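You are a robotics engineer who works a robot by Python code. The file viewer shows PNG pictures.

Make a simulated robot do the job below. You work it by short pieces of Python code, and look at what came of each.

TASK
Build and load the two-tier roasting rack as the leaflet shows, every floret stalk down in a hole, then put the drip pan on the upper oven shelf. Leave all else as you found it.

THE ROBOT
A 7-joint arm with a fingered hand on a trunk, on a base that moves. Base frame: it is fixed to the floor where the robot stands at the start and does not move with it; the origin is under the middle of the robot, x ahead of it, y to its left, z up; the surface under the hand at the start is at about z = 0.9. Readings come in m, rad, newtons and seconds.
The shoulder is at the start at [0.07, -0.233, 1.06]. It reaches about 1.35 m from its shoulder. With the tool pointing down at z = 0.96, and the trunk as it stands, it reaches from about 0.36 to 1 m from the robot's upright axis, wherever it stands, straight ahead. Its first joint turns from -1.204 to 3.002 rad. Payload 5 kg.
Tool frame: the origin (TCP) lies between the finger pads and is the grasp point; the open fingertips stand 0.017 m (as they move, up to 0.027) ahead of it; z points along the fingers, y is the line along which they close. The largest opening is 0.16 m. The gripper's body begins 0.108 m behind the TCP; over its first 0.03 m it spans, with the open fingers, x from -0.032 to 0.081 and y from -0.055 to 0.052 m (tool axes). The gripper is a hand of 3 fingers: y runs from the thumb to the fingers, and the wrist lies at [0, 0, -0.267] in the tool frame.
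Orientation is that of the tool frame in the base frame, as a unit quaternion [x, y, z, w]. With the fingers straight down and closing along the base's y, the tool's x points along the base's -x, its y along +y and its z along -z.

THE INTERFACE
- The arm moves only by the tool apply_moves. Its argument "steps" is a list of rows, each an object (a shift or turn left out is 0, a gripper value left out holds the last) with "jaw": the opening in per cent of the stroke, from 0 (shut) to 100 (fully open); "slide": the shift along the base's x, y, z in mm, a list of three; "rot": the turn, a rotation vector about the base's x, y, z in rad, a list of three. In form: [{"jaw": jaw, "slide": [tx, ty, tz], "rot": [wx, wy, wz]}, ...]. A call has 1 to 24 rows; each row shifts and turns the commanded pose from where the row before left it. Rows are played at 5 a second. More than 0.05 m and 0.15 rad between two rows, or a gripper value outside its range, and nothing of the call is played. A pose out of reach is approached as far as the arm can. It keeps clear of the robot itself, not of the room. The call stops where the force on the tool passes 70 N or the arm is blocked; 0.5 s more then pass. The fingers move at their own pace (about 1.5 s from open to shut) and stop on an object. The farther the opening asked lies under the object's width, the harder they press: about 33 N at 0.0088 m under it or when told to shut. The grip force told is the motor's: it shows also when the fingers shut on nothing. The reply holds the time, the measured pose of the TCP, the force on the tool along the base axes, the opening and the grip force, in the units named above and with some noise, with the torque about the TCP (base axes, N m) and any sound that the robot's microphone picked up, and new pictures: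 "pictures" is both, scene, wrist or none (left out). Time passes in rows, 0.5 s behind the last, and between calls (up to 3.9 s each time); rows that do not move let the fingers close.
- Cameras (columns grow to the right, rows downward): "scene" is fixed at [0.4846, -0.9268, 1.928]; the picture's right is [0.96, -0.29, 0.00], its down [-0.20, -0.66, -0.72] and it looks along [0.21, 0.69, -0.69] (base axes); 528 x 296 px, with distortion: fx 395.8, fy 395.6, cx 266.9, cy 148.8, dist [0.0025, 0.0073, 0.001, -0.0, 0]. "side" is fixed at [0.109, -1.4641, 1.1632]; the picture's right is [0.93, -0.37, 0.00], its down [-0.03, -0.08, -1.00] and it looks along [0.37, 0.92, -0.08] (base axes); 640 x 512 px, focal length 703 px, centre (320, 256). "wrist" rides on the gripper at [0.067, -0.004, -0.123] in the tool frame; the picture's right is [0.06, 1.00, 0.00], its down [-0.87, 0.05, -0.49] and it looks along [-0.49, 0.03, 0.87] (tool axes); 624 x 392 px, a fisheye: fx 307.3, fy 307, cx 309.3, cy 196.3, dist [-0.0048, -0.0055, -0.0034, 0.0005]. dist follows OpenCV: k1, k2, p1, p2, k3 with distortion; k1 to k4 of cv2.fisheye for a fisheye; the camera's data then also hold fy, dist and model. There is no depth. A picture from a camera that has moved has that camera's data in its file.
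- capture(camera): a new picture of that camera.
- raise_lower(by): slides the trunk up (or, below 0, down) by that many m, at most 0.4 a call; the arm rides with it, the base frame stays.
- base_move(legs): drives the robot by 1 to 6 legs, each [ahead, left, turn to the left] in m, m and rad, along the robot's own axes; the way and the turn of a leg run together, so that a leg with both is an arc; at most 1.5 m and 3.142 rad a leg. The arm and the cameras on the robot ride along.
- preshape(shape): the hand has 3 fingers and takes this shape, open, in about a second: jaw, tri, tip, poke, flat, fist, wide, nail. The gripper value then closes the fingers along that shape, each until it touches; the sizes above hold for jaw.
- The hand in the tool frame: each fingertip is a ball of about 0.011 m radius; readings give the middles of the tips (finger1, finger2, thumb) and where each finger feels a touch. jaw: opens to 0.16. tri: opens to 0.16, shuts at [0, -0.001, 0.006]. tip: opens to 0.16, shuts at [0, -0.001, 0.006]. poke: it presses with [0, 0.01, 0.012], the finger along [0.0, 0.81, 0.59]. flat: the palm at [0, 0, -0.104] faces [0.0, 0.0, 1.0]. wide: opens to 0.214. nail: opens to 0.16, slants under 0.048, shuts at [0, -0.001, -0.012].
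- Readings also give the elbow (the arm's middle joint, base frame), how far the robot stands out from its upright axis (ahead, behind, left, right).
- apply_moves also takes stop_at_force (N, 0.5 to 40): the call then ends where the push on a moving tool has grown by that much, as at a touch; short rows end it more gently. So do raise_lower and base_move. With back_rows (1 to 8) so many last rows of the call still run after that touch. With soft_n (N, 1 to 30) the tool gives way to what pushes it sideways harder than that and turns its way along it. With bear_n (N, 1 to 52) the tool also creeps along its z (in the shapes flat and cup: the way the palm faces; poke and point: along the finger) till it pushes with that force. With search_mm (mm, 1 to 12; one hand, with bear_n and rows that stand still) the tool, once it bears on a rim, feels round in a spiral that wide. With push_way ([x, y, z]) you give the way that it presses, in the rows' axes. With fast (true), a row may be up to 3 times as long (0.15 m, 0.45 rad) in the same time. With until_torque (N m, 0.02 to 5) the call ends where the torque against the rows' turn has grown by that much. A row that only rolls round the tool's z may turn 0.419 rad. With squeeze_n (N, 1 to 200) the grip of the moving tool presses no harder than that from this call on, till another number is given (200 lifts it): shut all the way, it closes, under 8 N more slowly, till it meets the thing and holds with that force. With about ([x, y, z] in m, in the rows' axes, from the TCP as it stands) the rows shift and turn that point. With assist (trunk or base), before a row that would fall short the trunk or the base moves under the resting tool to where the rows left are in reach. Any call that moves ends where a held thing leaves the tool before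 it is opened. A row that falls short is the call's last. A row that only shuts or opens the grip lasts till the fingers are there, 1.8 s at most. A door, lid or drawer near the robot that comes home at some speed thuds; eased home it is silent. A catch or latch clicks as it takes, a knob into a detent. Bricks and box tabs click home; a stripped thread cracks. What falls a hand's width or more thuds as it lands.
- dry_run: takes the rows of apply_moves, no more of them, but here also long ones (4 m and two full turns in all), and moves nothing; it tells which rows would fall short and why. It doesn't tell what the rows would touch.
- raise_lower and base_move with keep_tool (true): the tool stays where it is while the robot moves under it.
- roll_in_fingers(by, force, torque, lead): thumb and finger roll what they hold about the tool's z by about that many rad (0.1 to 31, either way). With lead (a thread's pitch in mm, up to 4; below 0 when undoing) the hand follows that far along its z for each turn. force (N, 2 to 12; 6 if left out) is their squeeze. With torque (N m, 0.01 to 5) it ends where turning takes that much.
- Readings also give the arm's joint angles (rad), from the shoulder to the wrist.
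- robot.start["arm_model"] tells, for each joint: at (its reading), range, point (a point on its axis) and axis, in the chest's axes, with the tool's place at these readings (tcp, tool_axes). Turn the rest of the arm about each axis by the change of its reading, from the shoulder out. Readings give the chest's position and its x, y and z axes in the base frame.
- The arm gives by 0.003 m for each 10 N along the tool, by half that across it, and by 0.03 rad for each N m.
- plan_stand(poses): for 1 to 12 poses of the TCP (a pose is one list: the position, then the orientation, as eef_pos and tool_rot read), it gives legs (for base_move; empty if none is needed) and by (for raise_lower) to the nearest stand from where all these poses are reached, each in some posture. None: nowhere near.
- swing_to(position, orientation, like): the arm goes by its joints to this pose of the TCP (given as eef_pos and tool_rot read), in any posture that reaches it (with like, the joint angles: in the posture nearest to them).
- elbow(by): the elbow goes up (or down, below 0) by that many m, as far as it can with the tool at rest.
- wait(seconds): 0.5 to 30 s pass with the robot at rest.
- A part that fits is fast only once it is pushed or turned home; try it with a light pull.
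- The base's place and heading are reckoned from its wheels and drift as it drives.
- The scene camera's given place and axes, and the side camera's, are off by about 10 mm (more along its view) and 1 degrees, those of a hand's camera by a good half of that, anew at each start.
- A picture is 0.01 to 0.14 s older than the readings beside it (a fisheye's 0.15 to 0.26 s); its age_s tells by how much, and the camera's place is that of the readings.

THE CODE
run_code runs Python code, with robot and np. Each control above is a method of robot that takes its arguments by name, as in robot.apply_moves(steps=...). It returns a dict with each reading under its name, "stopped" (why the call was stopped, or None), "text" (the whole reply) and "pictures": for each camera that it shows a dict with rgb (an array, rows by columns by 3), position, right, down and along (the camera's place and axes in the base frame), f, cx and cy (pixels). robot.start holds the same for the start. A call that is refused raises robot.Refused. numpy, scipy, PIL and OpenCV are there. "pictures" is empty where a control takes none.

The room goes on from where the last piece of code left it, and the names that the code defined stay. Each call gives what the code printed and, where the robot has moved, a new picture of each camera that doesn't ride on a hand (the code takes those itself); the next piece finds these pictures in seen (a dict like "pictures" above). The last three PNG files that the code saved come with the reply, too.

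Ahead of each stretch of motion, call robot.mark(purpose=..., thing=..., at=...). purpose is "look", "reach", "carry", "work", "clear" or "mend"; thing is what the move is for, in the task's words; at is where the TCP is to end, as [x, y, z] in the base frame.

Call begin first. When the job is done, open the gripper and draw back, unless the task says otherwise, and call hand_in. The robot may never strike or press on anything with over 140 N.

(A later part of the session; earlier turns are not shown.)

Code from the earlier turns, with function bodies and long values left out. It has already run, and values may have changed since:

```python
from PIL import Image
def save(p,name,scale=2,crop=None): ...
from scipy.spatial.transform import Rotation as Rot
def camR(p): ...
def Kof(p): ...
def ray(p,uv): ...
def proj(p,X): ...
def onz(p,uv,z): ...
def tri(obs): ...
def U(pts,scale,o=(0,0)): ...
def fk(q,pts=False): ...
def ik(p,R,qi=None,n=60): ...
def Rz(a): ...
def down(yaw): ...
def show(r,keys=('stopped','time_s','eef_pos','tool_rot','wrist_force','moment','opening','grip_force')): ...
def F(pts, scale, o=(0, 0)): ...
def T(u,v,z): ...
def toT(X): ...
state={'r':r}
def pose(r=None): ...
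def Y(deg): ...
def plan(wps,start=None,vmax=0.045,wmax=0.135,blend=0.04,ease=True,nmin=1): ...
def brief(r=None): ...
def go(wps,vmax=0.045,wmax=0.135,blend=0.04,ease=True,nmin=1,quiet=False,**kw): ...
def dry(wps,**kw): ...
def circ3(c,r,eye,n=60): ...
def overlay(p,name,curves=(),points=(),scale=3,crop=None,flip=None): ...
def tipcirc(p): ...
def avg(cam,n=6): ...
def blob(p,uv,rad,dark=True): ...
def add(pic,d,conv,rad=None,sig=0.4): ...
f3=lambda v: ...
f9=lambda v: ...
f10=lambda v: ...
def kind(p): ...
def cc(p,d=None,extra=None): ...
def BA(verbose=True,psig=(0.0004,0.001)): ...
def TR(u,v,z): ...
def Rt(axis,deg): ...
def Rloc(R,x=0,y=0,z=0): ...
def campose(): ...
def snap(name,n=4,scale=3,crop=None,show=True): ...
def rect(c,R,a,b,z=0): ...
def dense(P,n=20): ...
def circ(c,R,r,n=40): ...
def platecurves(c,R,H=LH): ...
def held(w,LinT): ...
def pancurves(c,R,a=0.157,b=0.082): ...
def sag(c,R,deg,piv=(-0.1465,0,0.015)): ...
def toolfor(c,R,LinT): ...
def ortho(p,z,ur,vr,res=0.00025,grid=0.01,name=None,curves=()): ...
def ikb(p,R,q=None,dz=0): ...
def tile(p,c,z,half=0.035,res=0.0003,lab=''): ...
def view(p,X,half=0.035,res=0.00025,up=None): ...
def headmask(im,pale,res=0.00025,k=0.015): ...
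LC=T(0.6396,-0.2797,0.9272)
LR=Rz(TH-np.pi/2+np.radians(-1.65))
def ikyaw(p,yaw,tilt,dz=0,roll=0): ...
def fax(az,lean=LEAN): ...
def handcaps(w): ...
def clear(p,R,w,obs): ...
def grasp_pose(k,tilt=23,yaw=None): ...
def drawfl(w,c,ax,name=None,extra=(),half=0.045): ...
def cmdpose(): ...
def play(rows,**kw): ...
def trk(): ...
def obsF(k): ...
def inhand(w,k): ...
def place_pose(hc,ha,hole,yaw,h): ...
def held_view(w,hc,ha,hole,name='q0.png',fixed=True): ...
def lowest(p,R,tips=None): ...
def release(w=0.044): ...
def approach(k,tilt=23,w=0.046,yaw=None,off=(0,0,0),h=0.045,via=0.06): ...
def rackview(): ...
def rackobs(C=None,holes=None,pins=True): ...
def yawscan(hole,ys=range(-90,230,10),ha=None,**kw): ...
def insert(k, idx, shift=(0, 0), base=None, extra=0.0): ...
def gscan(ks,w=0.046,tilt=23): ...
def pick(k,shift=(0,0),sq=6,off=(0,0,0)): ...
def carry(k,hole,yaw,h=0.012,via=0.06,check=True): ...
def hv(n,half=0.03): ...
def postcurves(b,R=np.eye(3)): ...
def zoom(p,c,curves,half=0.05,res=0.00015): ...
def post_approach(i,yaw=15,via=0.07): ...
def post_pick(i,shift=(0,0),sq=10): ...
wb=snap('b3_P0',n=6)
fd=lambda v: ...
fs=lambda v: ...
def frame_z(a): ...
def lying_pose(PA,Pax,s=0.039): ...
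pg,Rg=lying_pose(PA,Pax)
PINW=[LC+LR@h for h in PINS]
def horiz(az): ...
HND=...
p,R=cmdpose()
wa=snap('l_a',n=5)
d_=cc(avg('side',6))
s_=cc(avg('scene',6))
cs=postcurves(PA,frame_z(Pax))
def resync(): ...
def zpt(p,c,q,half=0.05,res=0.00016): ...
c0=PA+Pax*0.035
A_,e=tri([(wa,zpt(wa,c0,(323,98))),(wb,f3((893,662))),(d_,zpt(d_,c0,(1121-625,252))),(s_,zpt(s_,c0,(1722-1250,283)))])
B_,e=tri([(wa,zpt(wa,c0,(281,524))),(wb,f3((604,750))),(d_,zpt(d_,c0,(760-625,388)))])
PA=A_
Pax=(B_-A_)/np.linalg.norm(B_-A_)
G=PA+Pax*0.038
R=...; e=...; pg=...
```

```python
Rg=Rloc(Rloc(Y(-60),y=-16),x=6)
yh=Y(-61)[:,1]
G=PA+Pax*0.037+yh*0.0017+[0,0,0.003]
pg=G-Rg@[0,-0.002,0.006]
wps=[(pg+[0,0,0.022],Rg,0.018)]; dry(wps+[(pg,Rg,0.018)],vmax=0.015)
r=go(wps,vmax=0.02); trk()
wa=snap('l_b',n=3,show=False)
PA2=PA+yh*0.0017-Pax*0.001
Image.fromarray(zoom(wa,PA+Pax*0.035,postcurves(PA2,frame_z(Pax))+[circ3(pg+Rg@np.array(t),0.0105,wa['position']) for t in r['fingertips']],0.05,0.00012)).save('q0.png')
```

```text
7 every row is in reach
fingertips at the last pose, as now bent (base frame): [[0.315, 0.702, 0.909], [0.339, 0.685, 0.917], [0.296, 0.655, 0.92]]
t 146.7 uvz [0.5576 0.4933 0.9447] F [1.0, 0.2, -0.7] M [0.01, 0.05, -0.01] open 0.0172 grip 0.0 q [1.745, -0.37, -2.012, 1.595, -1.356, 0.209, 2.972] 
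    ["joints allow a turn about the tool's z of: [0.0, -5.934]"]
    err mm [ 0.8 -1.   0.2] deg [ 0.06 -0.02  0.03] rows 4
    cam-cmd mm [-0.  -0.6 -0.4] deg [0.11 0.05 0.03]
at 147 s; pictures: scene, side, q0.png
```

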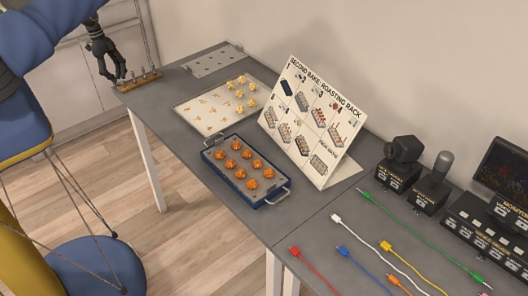

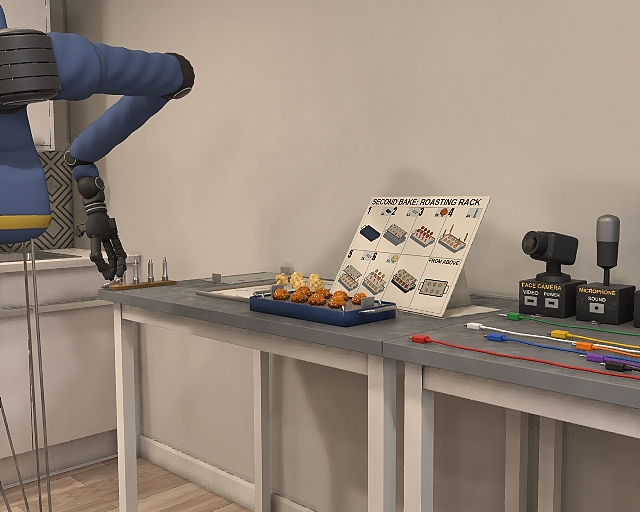

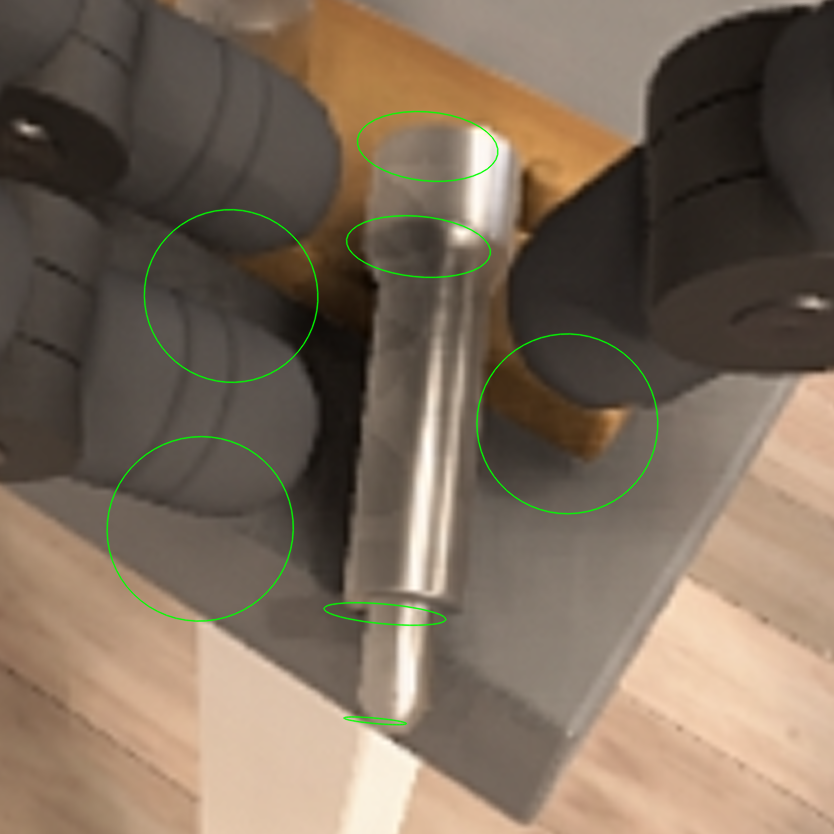

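```python
pg=pg-yh*0.0021+Pax*0.0025
r=go([(pg+[0,0,0.012],Rg),(pg,Rg)],vmax=0.005,ease=False,blend=0.004,stop_at_force=2.5); trk()
wa=snap('l_c',n=3,show=False); d_=cc(avg('side',4))
Image.fromarray(np.hstack([zoom(p,PA+Pax*0.035,postcurves(PA,frame_z(Pax))+tipcirc(wa),0.05,0.00012) for p in (wa,d_)])).save('q0.png')
```

```text
t 148.3 uvz [0.5551 0.495  0.9257] F [0.7, 0.8, 1.2] M [-0.06, 0.0, 0.03] open 0.017 grip 0.1 q [1.721, -0.379, -2.03, 1.58, -1.353, 0.192, 2.972] STOP:stopped in row 5: the force on the tool changed by as much as was asked; the commanded pose now lies on the row's line, as far along as the tool got
    ['touch: [-, -, [-0.0058, -0.0237, 0.0198]]', "joints allow a turn about the tool's z of: [0.0, -5.934]", "stopped in row 5: the force on the tool changed by as much as was asked; the commanded pose now lies on the row's line, as far along as the tool got"]
    err mm [ 1.2 -0.3  4. ] deg [-0.1  -0.08  0.13] rows 5
    cam-cmd mm [ 0.4 -0.5  0.1] deg [-0.04  0.02 -0.01]
at 148 s; pictures: scene, side, q0.png
```

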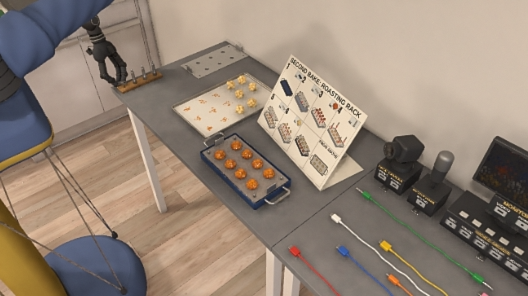

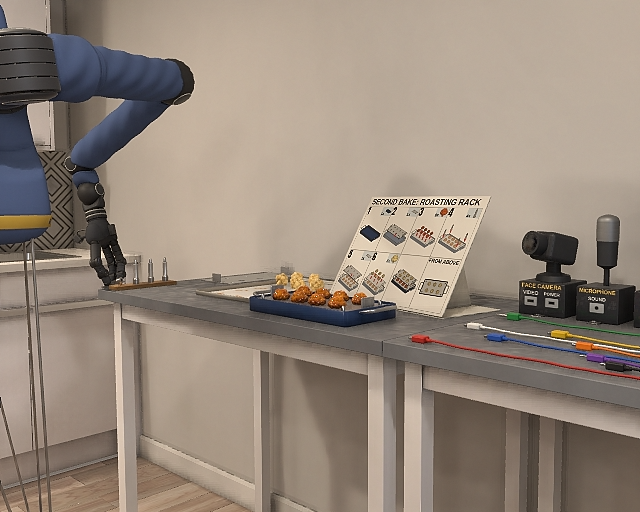

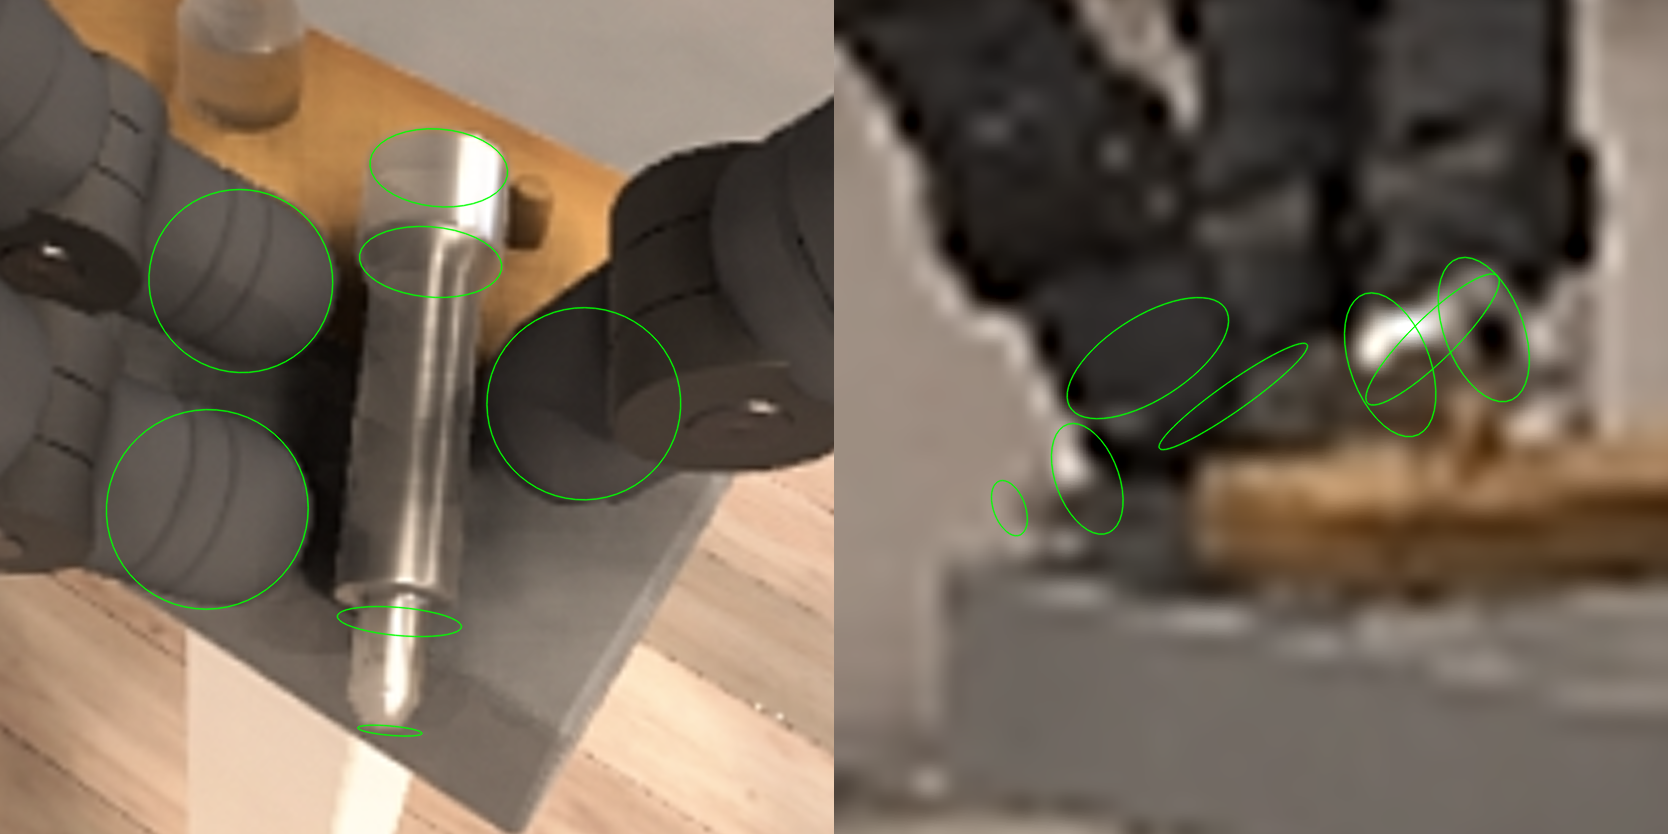

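```python
p,R=cmdpose(); xh=R[:,0]*[1,1,0]; xh/=np.linalg.norm(xh)
r=go([(p+xh*0.003+yh*0.0005+[0,0,0.0005],R),(p+xh*0.003+yh*0.0005+[0,0,-0.0065],R)],vmax=0.002,ease=False,blend=0.0005,stop_at_force=2.5); trk()
wa=snap('l_d',n=3,show=False); d_=cc(avg('side',4))
tips=pose()[0]+np.array(r['fingertips'])@pose()[1].T
print([(round((t-PA)@Pax*1000,1),round((t-PA-Pax*((t-PA)@Pax))[2]*1000,1)) for t in tips])
Image.fromarray(np.hstack([zoom(p,PA+Pax*0.035,postcurves(PA,frame_z(Pax)),0.05,0.00012) for p in (wa,d_)])).save('q0.png')
```

```text
t 149.9 uvz [0.5537 0.4988 0.9204] F [-0.6, -0.3, 0.8] M [-0.01, 0.03, -0.01] open 0.0167 grip 0.1 q [1.71, -0.387, -2.035, 1.571, -1.351, 0.185, 2.972] 
    ["joints allow a turn about the tool's z of: [0.0, -5.934]"]
    err mm [-0.7  1.5  1.1] deg [0.19 0.07 0.02] rows 6
    cam-cmd mm [-1.8  0.4  0.3] deg [ 0.05 -0.08 -0.04]
[(np.float64(57.4), np.float64(0.7)), (np.float64(27.9), np.float64(-1.2)), (np.float64(41.4), np.float64(5.0))]
at 150 s; pictures: scene, side, q0.png
```

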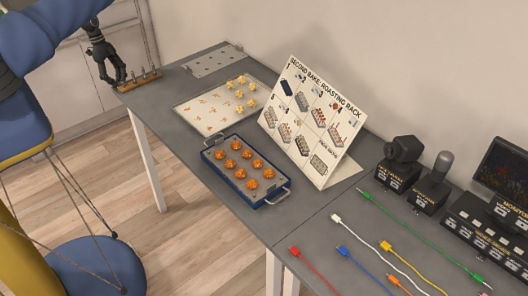

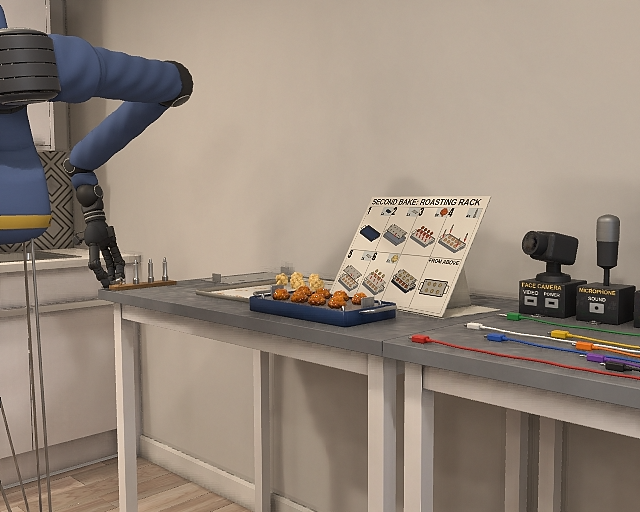

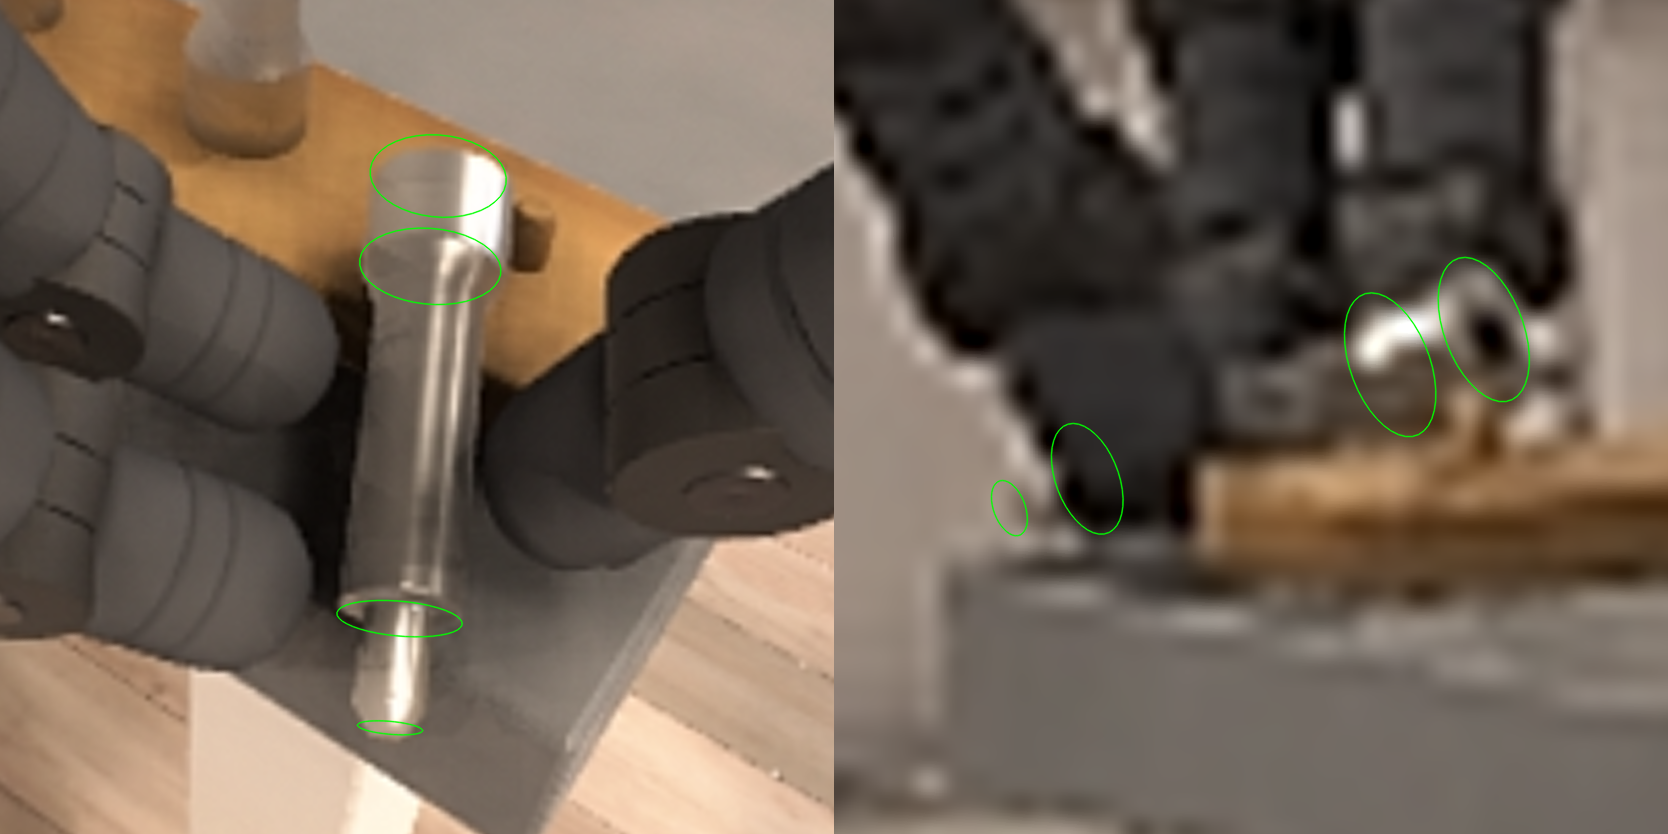

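```python
r=play([{'jaw':0},{'jaw':0},{'jaw':0}],squeeze_n=12); state['jaw']=0; brief(); print(r['fingertips'])
wa=snap('l_e',n=3,show=False)
Image.fromarray(zoom(wa,PA+Pax*0.035,postcurves(PA,frame_z(Pax)),0.05,0.00012)).save('q0.png')
p,R=cmdpose()
for i,az in((3,10),(3,0),(1,-15)):
    Rh=horiz(az); ph=PINW[i]+[0,0,0.045+0.03]-Rh[:,2]*0.007
    def slerp(A,B,f): return Rot.from_rotvec(Rot.from_matrix(B@A.T).as_rotvec()*f).as_matrix()@A
    wps=[(p+T(-0.005,-0.003,0.04),Rloc(R,y=6)),(T(0.54,0.42,1.05),Rloc(Y(-45),y=5)),(T(0.56,0.05,1.08),Rloc(Y(-30),y=45)),(ph+[0,0,0.04],Rh),(ph,Rh)]
    rows,_=plan(wps,vmax=0.09,wmax=0.25); print(i,az,len(rows),robot.dry_run(steps=rows)['text'])
```

```text
t 151.6 uvz [0.5539 0.499  0.9202] F [-0.4, 2.5, 0.3] M [0.07, 0.03, 0.03] open 0.0089 grip 11.6 q [1.71, -0.386, -2.035, 1.573, -1.349, 0.182, 2.974] 
    ['mean force: [-0.1, 1.68, 0.09]', 'touch: [[0.0133, 0.0103, 0.0121], [-0.0149, 0.0061, 0.0064], [-0.0012, -0.0069, 0.007]]', "joints allow a turn about the tool's z of: [0.0, -5.934]"]
[[0.0152, 0.0154, 0.0073], [-0.0155, 0.0144, 0.0068], [0.0001, -0.0163, 0.0046]]
3 10 18 every row is in reach
fingertips at the last pose, as now bent (base frame): [[0.7, -0.153, 1.017], [0.698, -0.152, 0.987], [0.68, -0.128, 1.002]]
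3 0 19 every row is in reach
fingertips at the last pose, as now bent (base frame): [[0.697, -0.154, 1.017], [0.696, -0.153, 0.987], [0.683, -0.126, 1.002]]
1 -15 20 every row is in reach
fingertips at the last pose, as now bent (base frame): [[0.597, 0.084, 1.017], [0.596, 0.086, 0.987], [0.59, 0.115, 1.002]]
at 152 s; pictures: scene, side, q0.png
```

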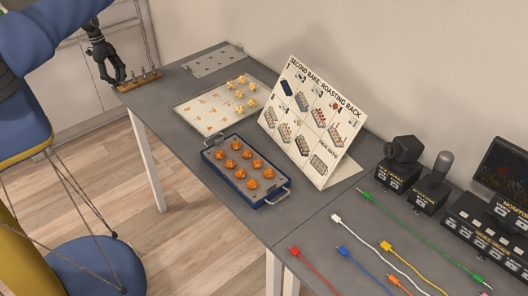

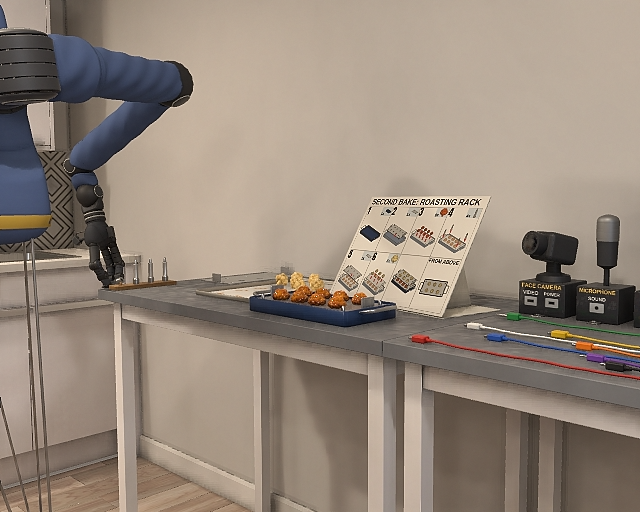

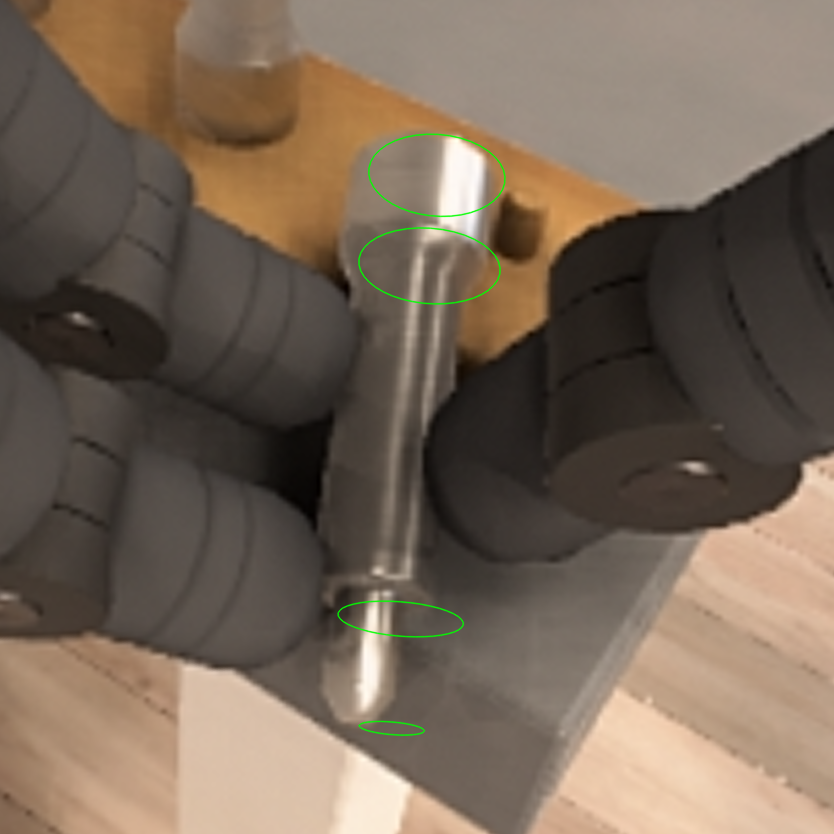

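```python
robot.mark(purpose='carry',thing='post 1 to its pin',at=list(PINW[3]+[0,0,0.045]))
r=go([(p+T(-0.001,0,0.02),R),(p+T(-0.01,-0.01,0.095),Rloc(Y(-52),y=-4))],vmax=0.02); trk(); print(r['fingertips'])
wa=snap('l_f',n=3,show=False); d_=cc(avg('side',6)); s_=cc(avg('scene',6))
def heldpost(w,foot,ax,others=(),extra=(),half=0.05,res=0.00016,c=None):
    f=w['tcp']+w['R']@foot; a=w['R']@ax
    return np.hstack([zoom(p,f+a*0.03 if c is None else c,postcurves(f,frame_z(a))+list(extra),half,res) for p in (w,)+tuple(others)])
def postcurves(b,R=np.eye(3)):
    return [circ(b,R,0.009),circ(b+R@[0,0,0.013],R,0.009),circ(b+R@[0,0,0.058],R,0.007),circ(b+R@[0,0,0.072],R,0.0035)]
foot=np.array([-0.0425,-0.001,0.005]); pax=np.array([1,0,0.04]); pax/=np.linalg.norm(pax)
Image.fromarray(heldpost(wa,foot,pax,(d_,s_))).save('q0.png')
```

```text
t 153.5 uvz [0.5438 0.4887 1.0152] F [-0.9, 0.4, -1.1] M [0.0, 0.0, 0.02] open 0.0088 grip 8.4 q [1.813, -0.182, -1.88, 1.836, -1.241, 0.119, 2.906] 
    ['touch: [[0.015, 0.0077, 0.0077], [-0.0157, 0.006, 0.0086], [0.0001, -0.0066, 0.0065]]', "joints allow a turn about the tool's z of: [0.175, -3.84]"]
    err mm [-0.6  1.4  0.9] deg [ 0.14 -0.17  0.04] rows 7
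    cam-cmd mm [ 0.1  0.7 -0.2] deg [-0.03 -0.12  0.  ]
[[0.0151, 0.0154, 0.0051], [-0.0154, 0.014, 0.0071], [-0.0002, -0.0168, 0.0053]]
at 153 s; pictures: scene, side, q0.png
```

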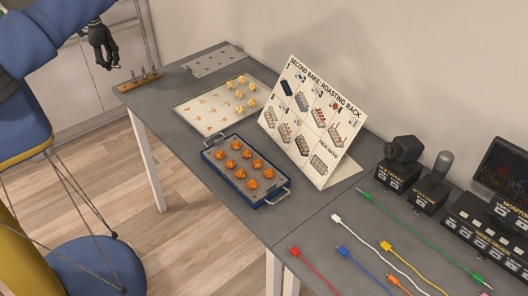

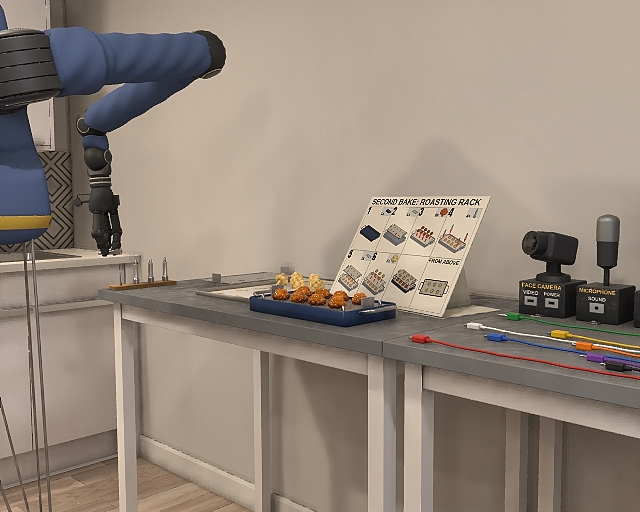

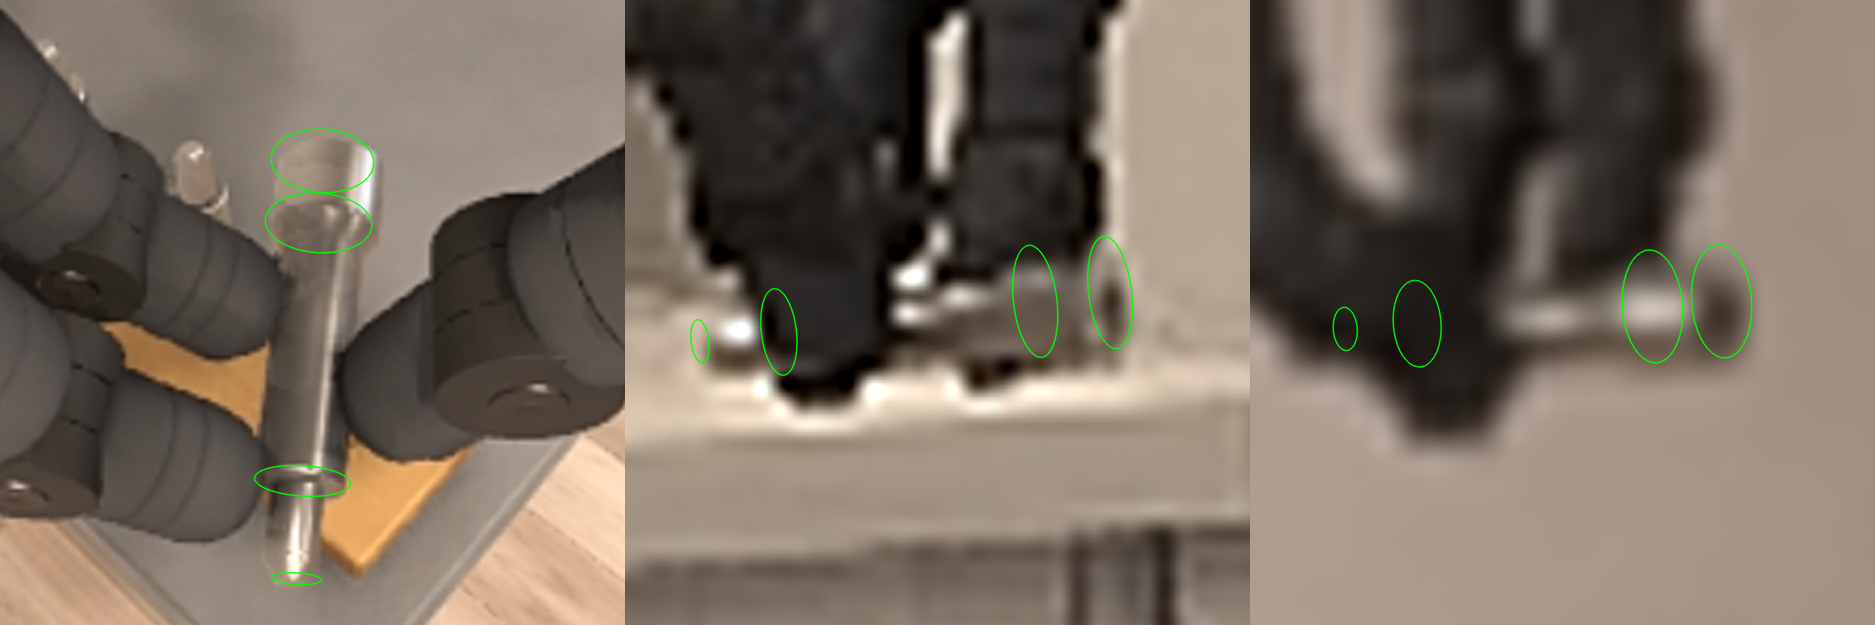

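```python
foot=np.array([-0.042,-0.0018,0.007]); pax=np.array([1,0,0.0])
def post_pose(foot,pax,pin,R,h):
    a=R@pax; ax=np.cross(a,[0,0,1.]); n=np.linalg.norm(ax)
    if n>1e-9: R=Rot.from_rotvec(ax/n*np.arccos(np.clip(a[2],-1,1))).as_matrix()@R
    return pin+[0,0,h]-R@foot,R
ph,Rh=post_pose(foot,pax,PINW[3],horiz(5),0.02)
wps=[(T(0.54,0.40,1.05),Rloc(Y(-42),y=8)),(T(0.56,0.05,1.08),Rloc(Y(-25),y=45)),(ph+T(-0.005,0.01,0.05),Rh),(ph,Rh)]
rows,_=plan(wps); print(len(rows))
t=robot.dry_run(steps=plan(wps,vmax=0.06,wmax=0.18)[0])['text']; print(t)
def pincurves(P): return [circ(P,np.eye(3),0.004),circ(P+[0,0,0.011],np.eye(3),0.003),circ(P,np.eye(3),0.009)]
if t.startswith('every'):
    r=go(wps); trk(); print(r['fingertips'],toT(np.array(r['elbow'])))
    wa=snap('l_g',n=5); d_=cc(avg('side',8)); s_=cc(avg('scene',8))
    Image.fromarray(heldpost(wa,foot,pax,(d_,s_),pincurves(PINW[3]),c=PINW[3]+[0,0,0.035])).save('q0.png')
```

```text
33
Traceback (most recent call last):
  File "code71", line 10, in <module>
    t=robot.dry_run(steps=plan(wps,vmax=0.06,wmax=0.18)[0])['text']; print(t)
      ~~~~~~~~~~~~~^^^^^^^^^^^^^^^^^^^^^^^^^^^^^^^^^^^^^^^^
Refused: the rows must be a list of 1 to 24 entries
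at 153 s; pictures: none, as the robot has not moved
```

```python
def dryok(wps,show=True):
    f=1.0
    while True:
        rows=plan(wps,vmax=0.045*f,wmax=0.135*f)[0]
        if len(rows)<=24: break
        f*=1.15
    t=robot.dry_run(steps=rows)['text']; ok=t.startswith('every')
    if show and not ok: print(t)
    return ok
if dryok(wps):
    r=go(wps); trk(); print(r['fingertips'],toT(np.array(r['elbow'])))
    wa=snap('l_g',n=5); d_=cc(avg('side',8)); s_=cc(avg('scene',8))
    Image.fromarray(heldpost(wa,foot,pax,(d_,s_),pincurves(PINW[3]),c=PINW[3]+[0,0,0.035])).save('q0.png')
```

```text
t 162.3 uvz [ 0.5726 -0.408   0.9888] F [0.4, 0.9, -0.4] M [-0.01, 0.05, -0.01] open 0.0085 grip 8.5 q [1.129, 1.566, -2.419, 1.986, 1.283, -0.037, 2.735] 
    ['touch: [[0.0157, 0.0077, 0.0085], [-0.0151, 0.0065, 0.0068], [0.0003, -0.0072, 0.0066]]', "joints allow a turn about the tool's z of: [0.175, -5.76]"]
    err mm [ 1.5  1.4 -0.4] deg [ 0.02 -0.08 -0.21] rows 33
    cam-cmd mm [ 1.8  3.2 -0.5] deg [ 0.05  0.05 -0.19]
[[0.0151, 0.0154, 0.0051], [-0.015, 0.0136, 0.0068], [-0.0002, -0.0168, 0.0053]] [ 0.1009 -0.5711  1.3801]
Traceback (most recent call last):
  File "code72", line 14, in <module>
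    Image.fromarray(heldpost(wa,foot,pax,(d_,s_),pincurves(PINW[3]),c=PINW[3]+[0,0,0.035])).save('q0.png')
                                                 ^^^^^^^^^
NameError: name 'pincurves' is not defined
at 162 s; pictures: scene, side, l_g.png
```

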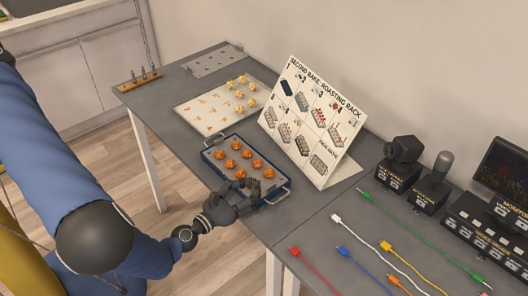

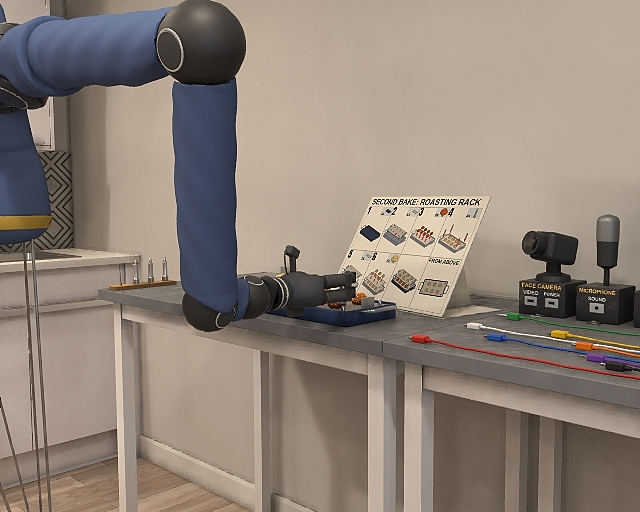

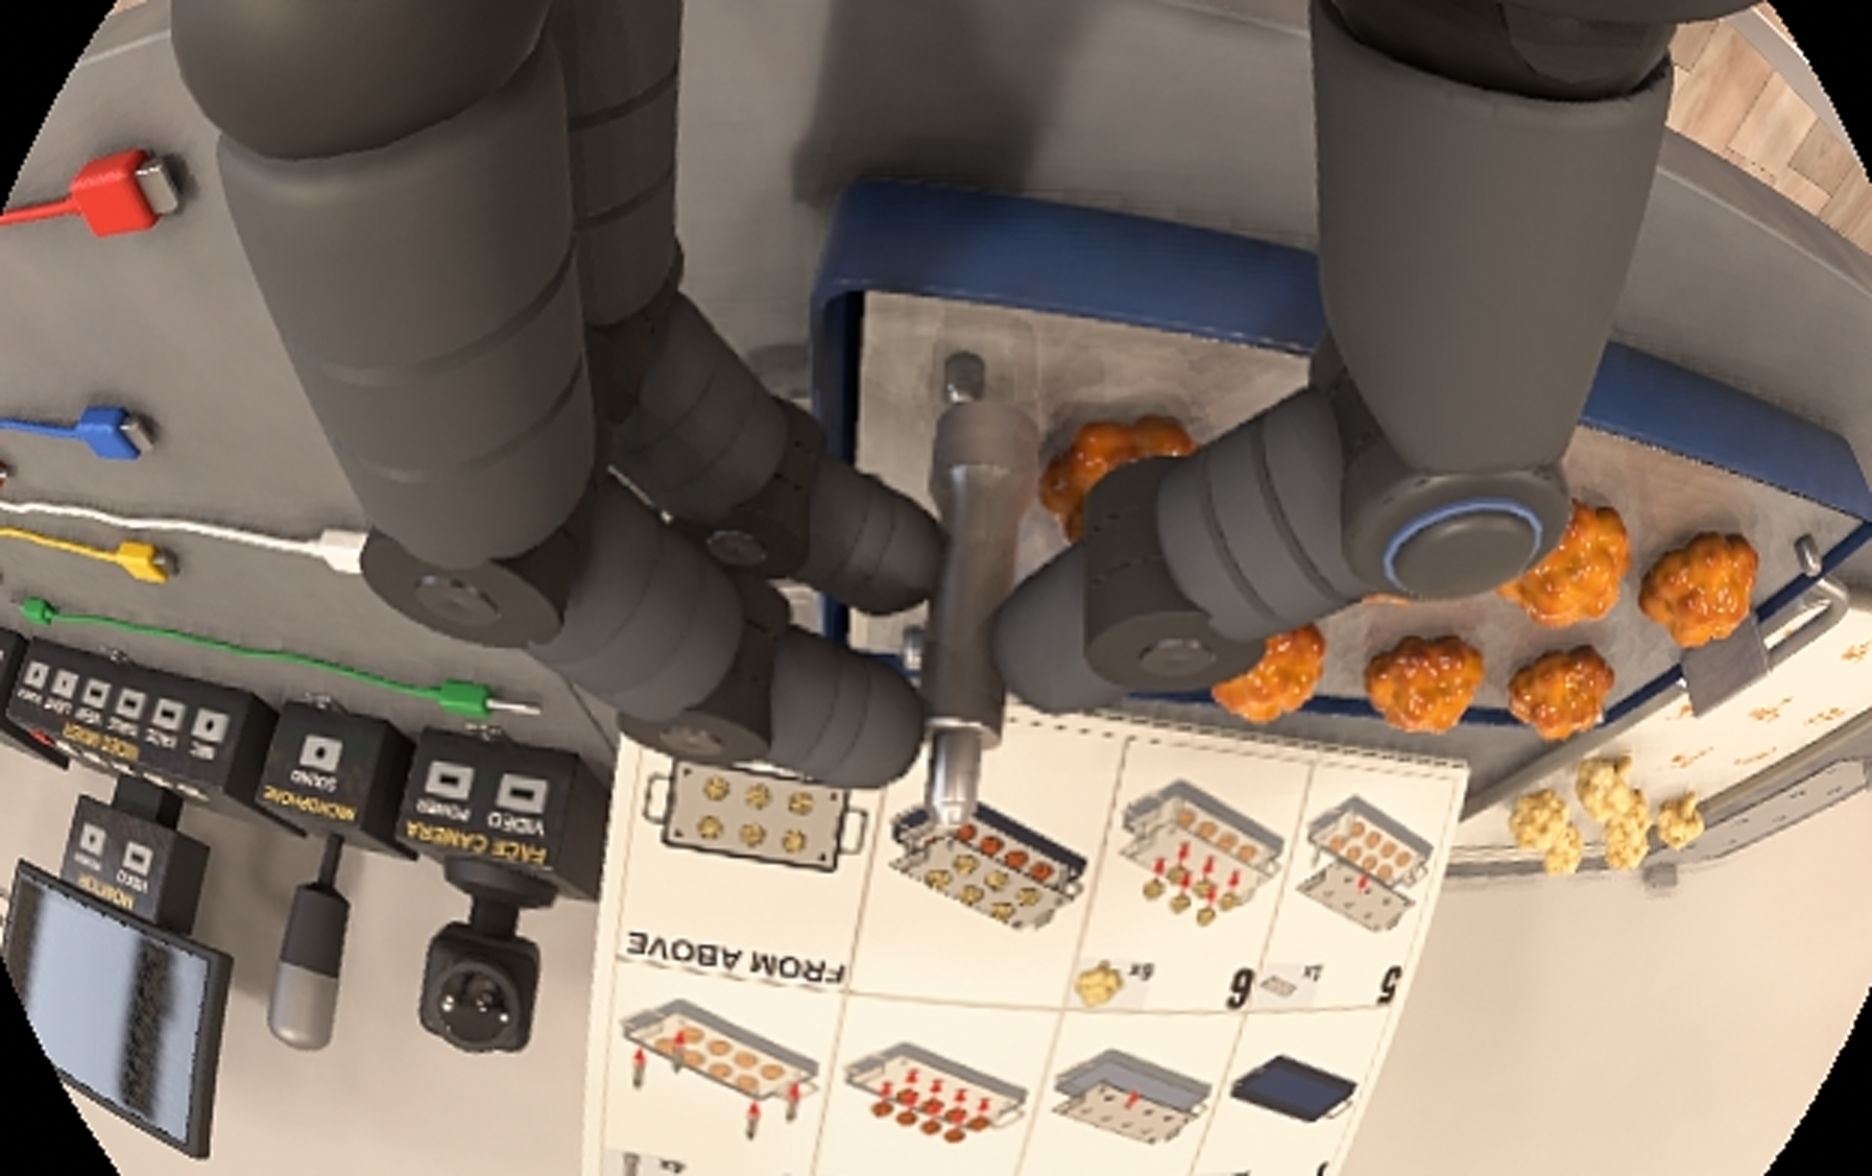

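```python
def pincurves(P): return [circ(P,np.eye(3),0.004),circ(P+[0,0,0.011],np.eye(3),0.003)]
def boost(im,g=0.7,k=1.0):
    im=im.astype(float); lo,hi=np.percentile(im,1),np.percentile(im,99.5); return (np.clip((im-lo)/(hi-lo),0,1)**g*255).astype(np.uint8)
c=PINW[3]+[0,0,0.022]
a=heldpost(wa,foot,pax,(d_,s_),pincurves(PINW[3]),c=c,half=0.03,res=0.0001)
b=np.hstack([boost(zoom(p,c,[],0.03,0.0001)) for p in(wa,d_,s_)])
Image.fromarray(np.vstack([a,b])).save('q0.png')
```

```text
at 162 s; pictures: q0.png
```

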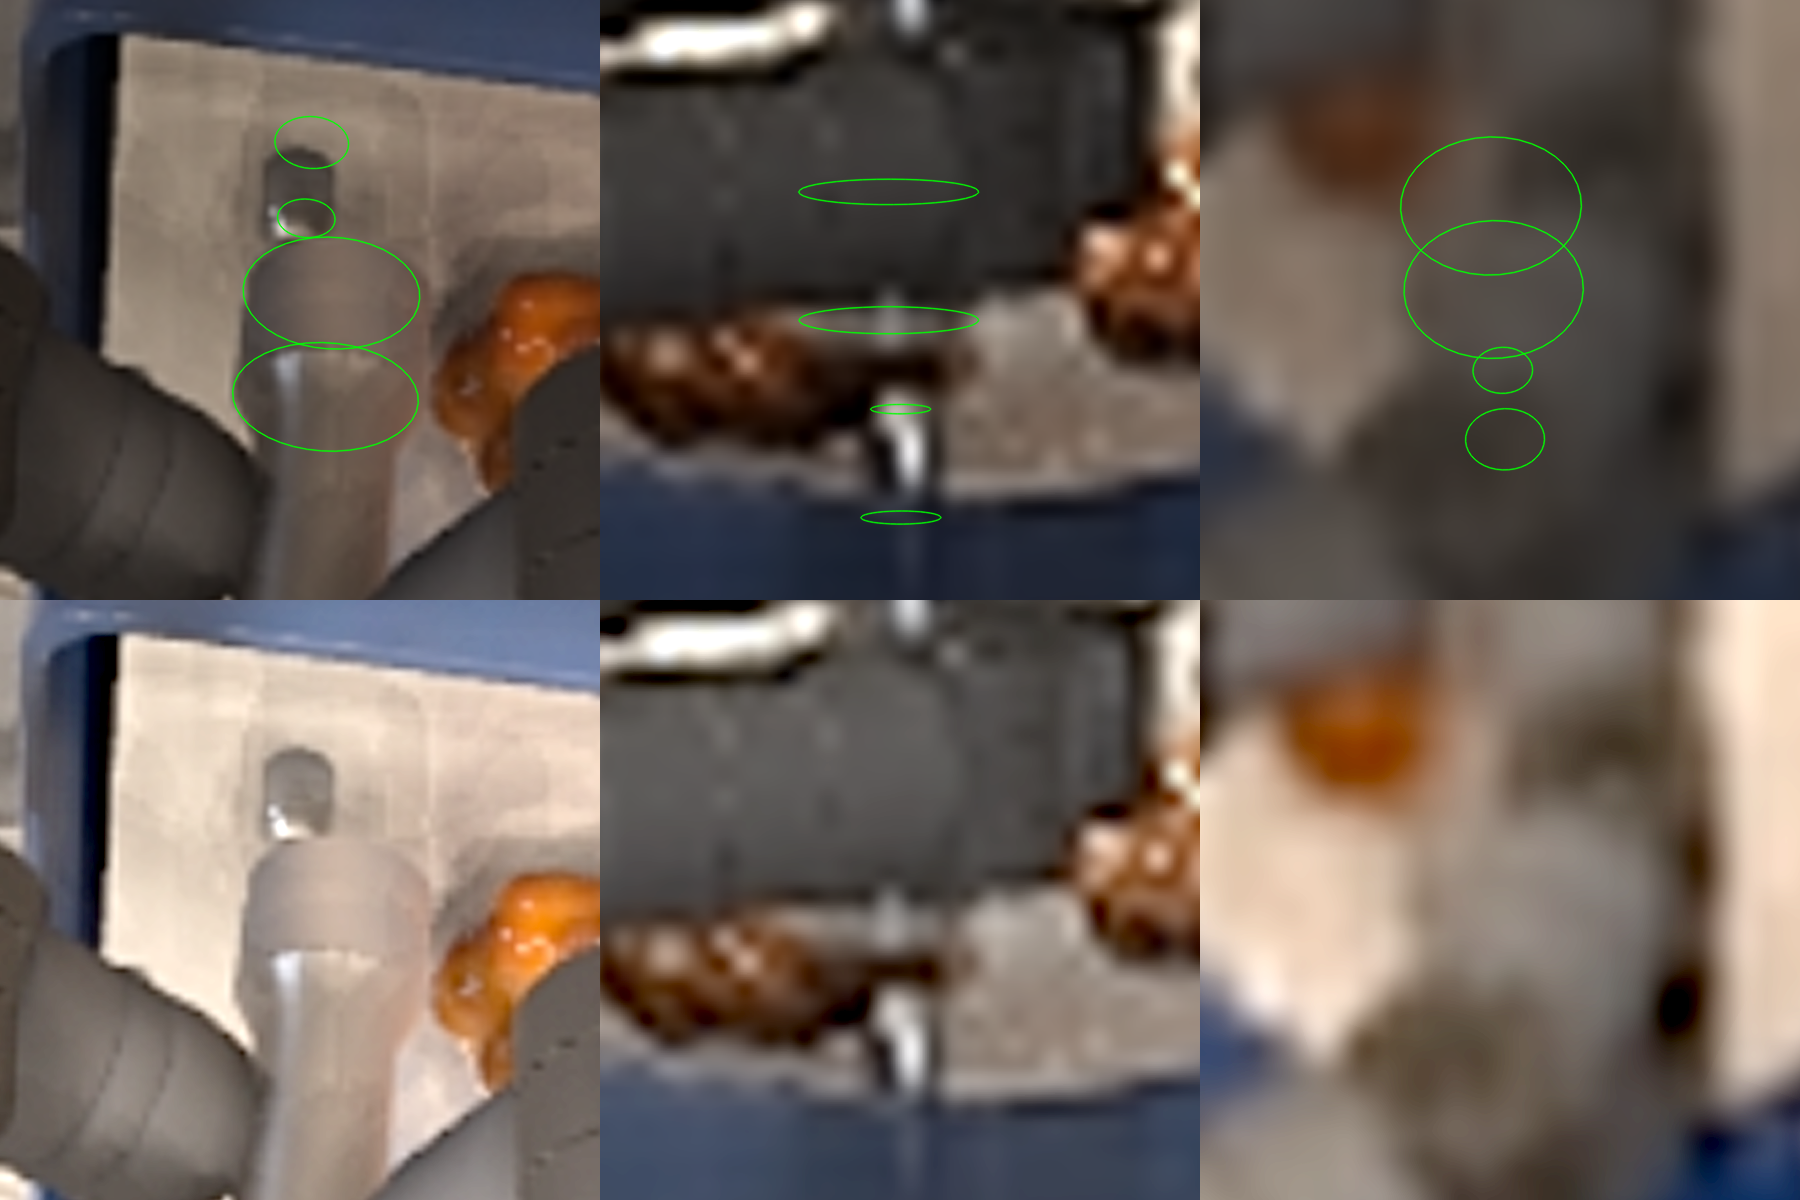

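```python
p,R=cmdpose()
r=go([(p+T(-0.0011,-0.0046,-0.002),R)]); trk()
wa=snap('l_h',n=5,show=False); d_=cc(avg('side',8))
c=PINW[3]+[0,0,0.018]
a=heldpost(wa,foot,pax,(d_,),pincurves(PINW[3]),c=c,half=0.03,res=0.0001)
b=np.hstack([boost(zoom(p,c,[],0.03,0.0001)) for p in(wa,d_)])
Image.fromarray(np.vstack([a,b])).save('q0.png')
```

```text
t 162.9 uvz [ 0.5711 -0.4126  0.9871] F [-0.9, 0.4, 0.4] M [-0.01, 0.05, 0.03] open 0.0085 grip 8.4 q [1.126, 1.567, -2.419, 1.979, 1.285, -0.03, 2.744] 
    ['touch: [[0.0149, 0.0071, 0.0073], [-0.0151, 0.0062, 0.0069], [-0.0005, -0.0074, 0.0072]]', "joints allow a turn about the tool's z of: [0.175, -5.76]"]
    err mm [ 1.1  1.4 -0.1] deg [ 0.12 -0.14  0.04] rows 1
    cam-cmd mm [1.2 2.1 0.9] deg [ 0.02 -0.01 -0.2 ]
at 163 s; pictures: scene, side, q0.png
```

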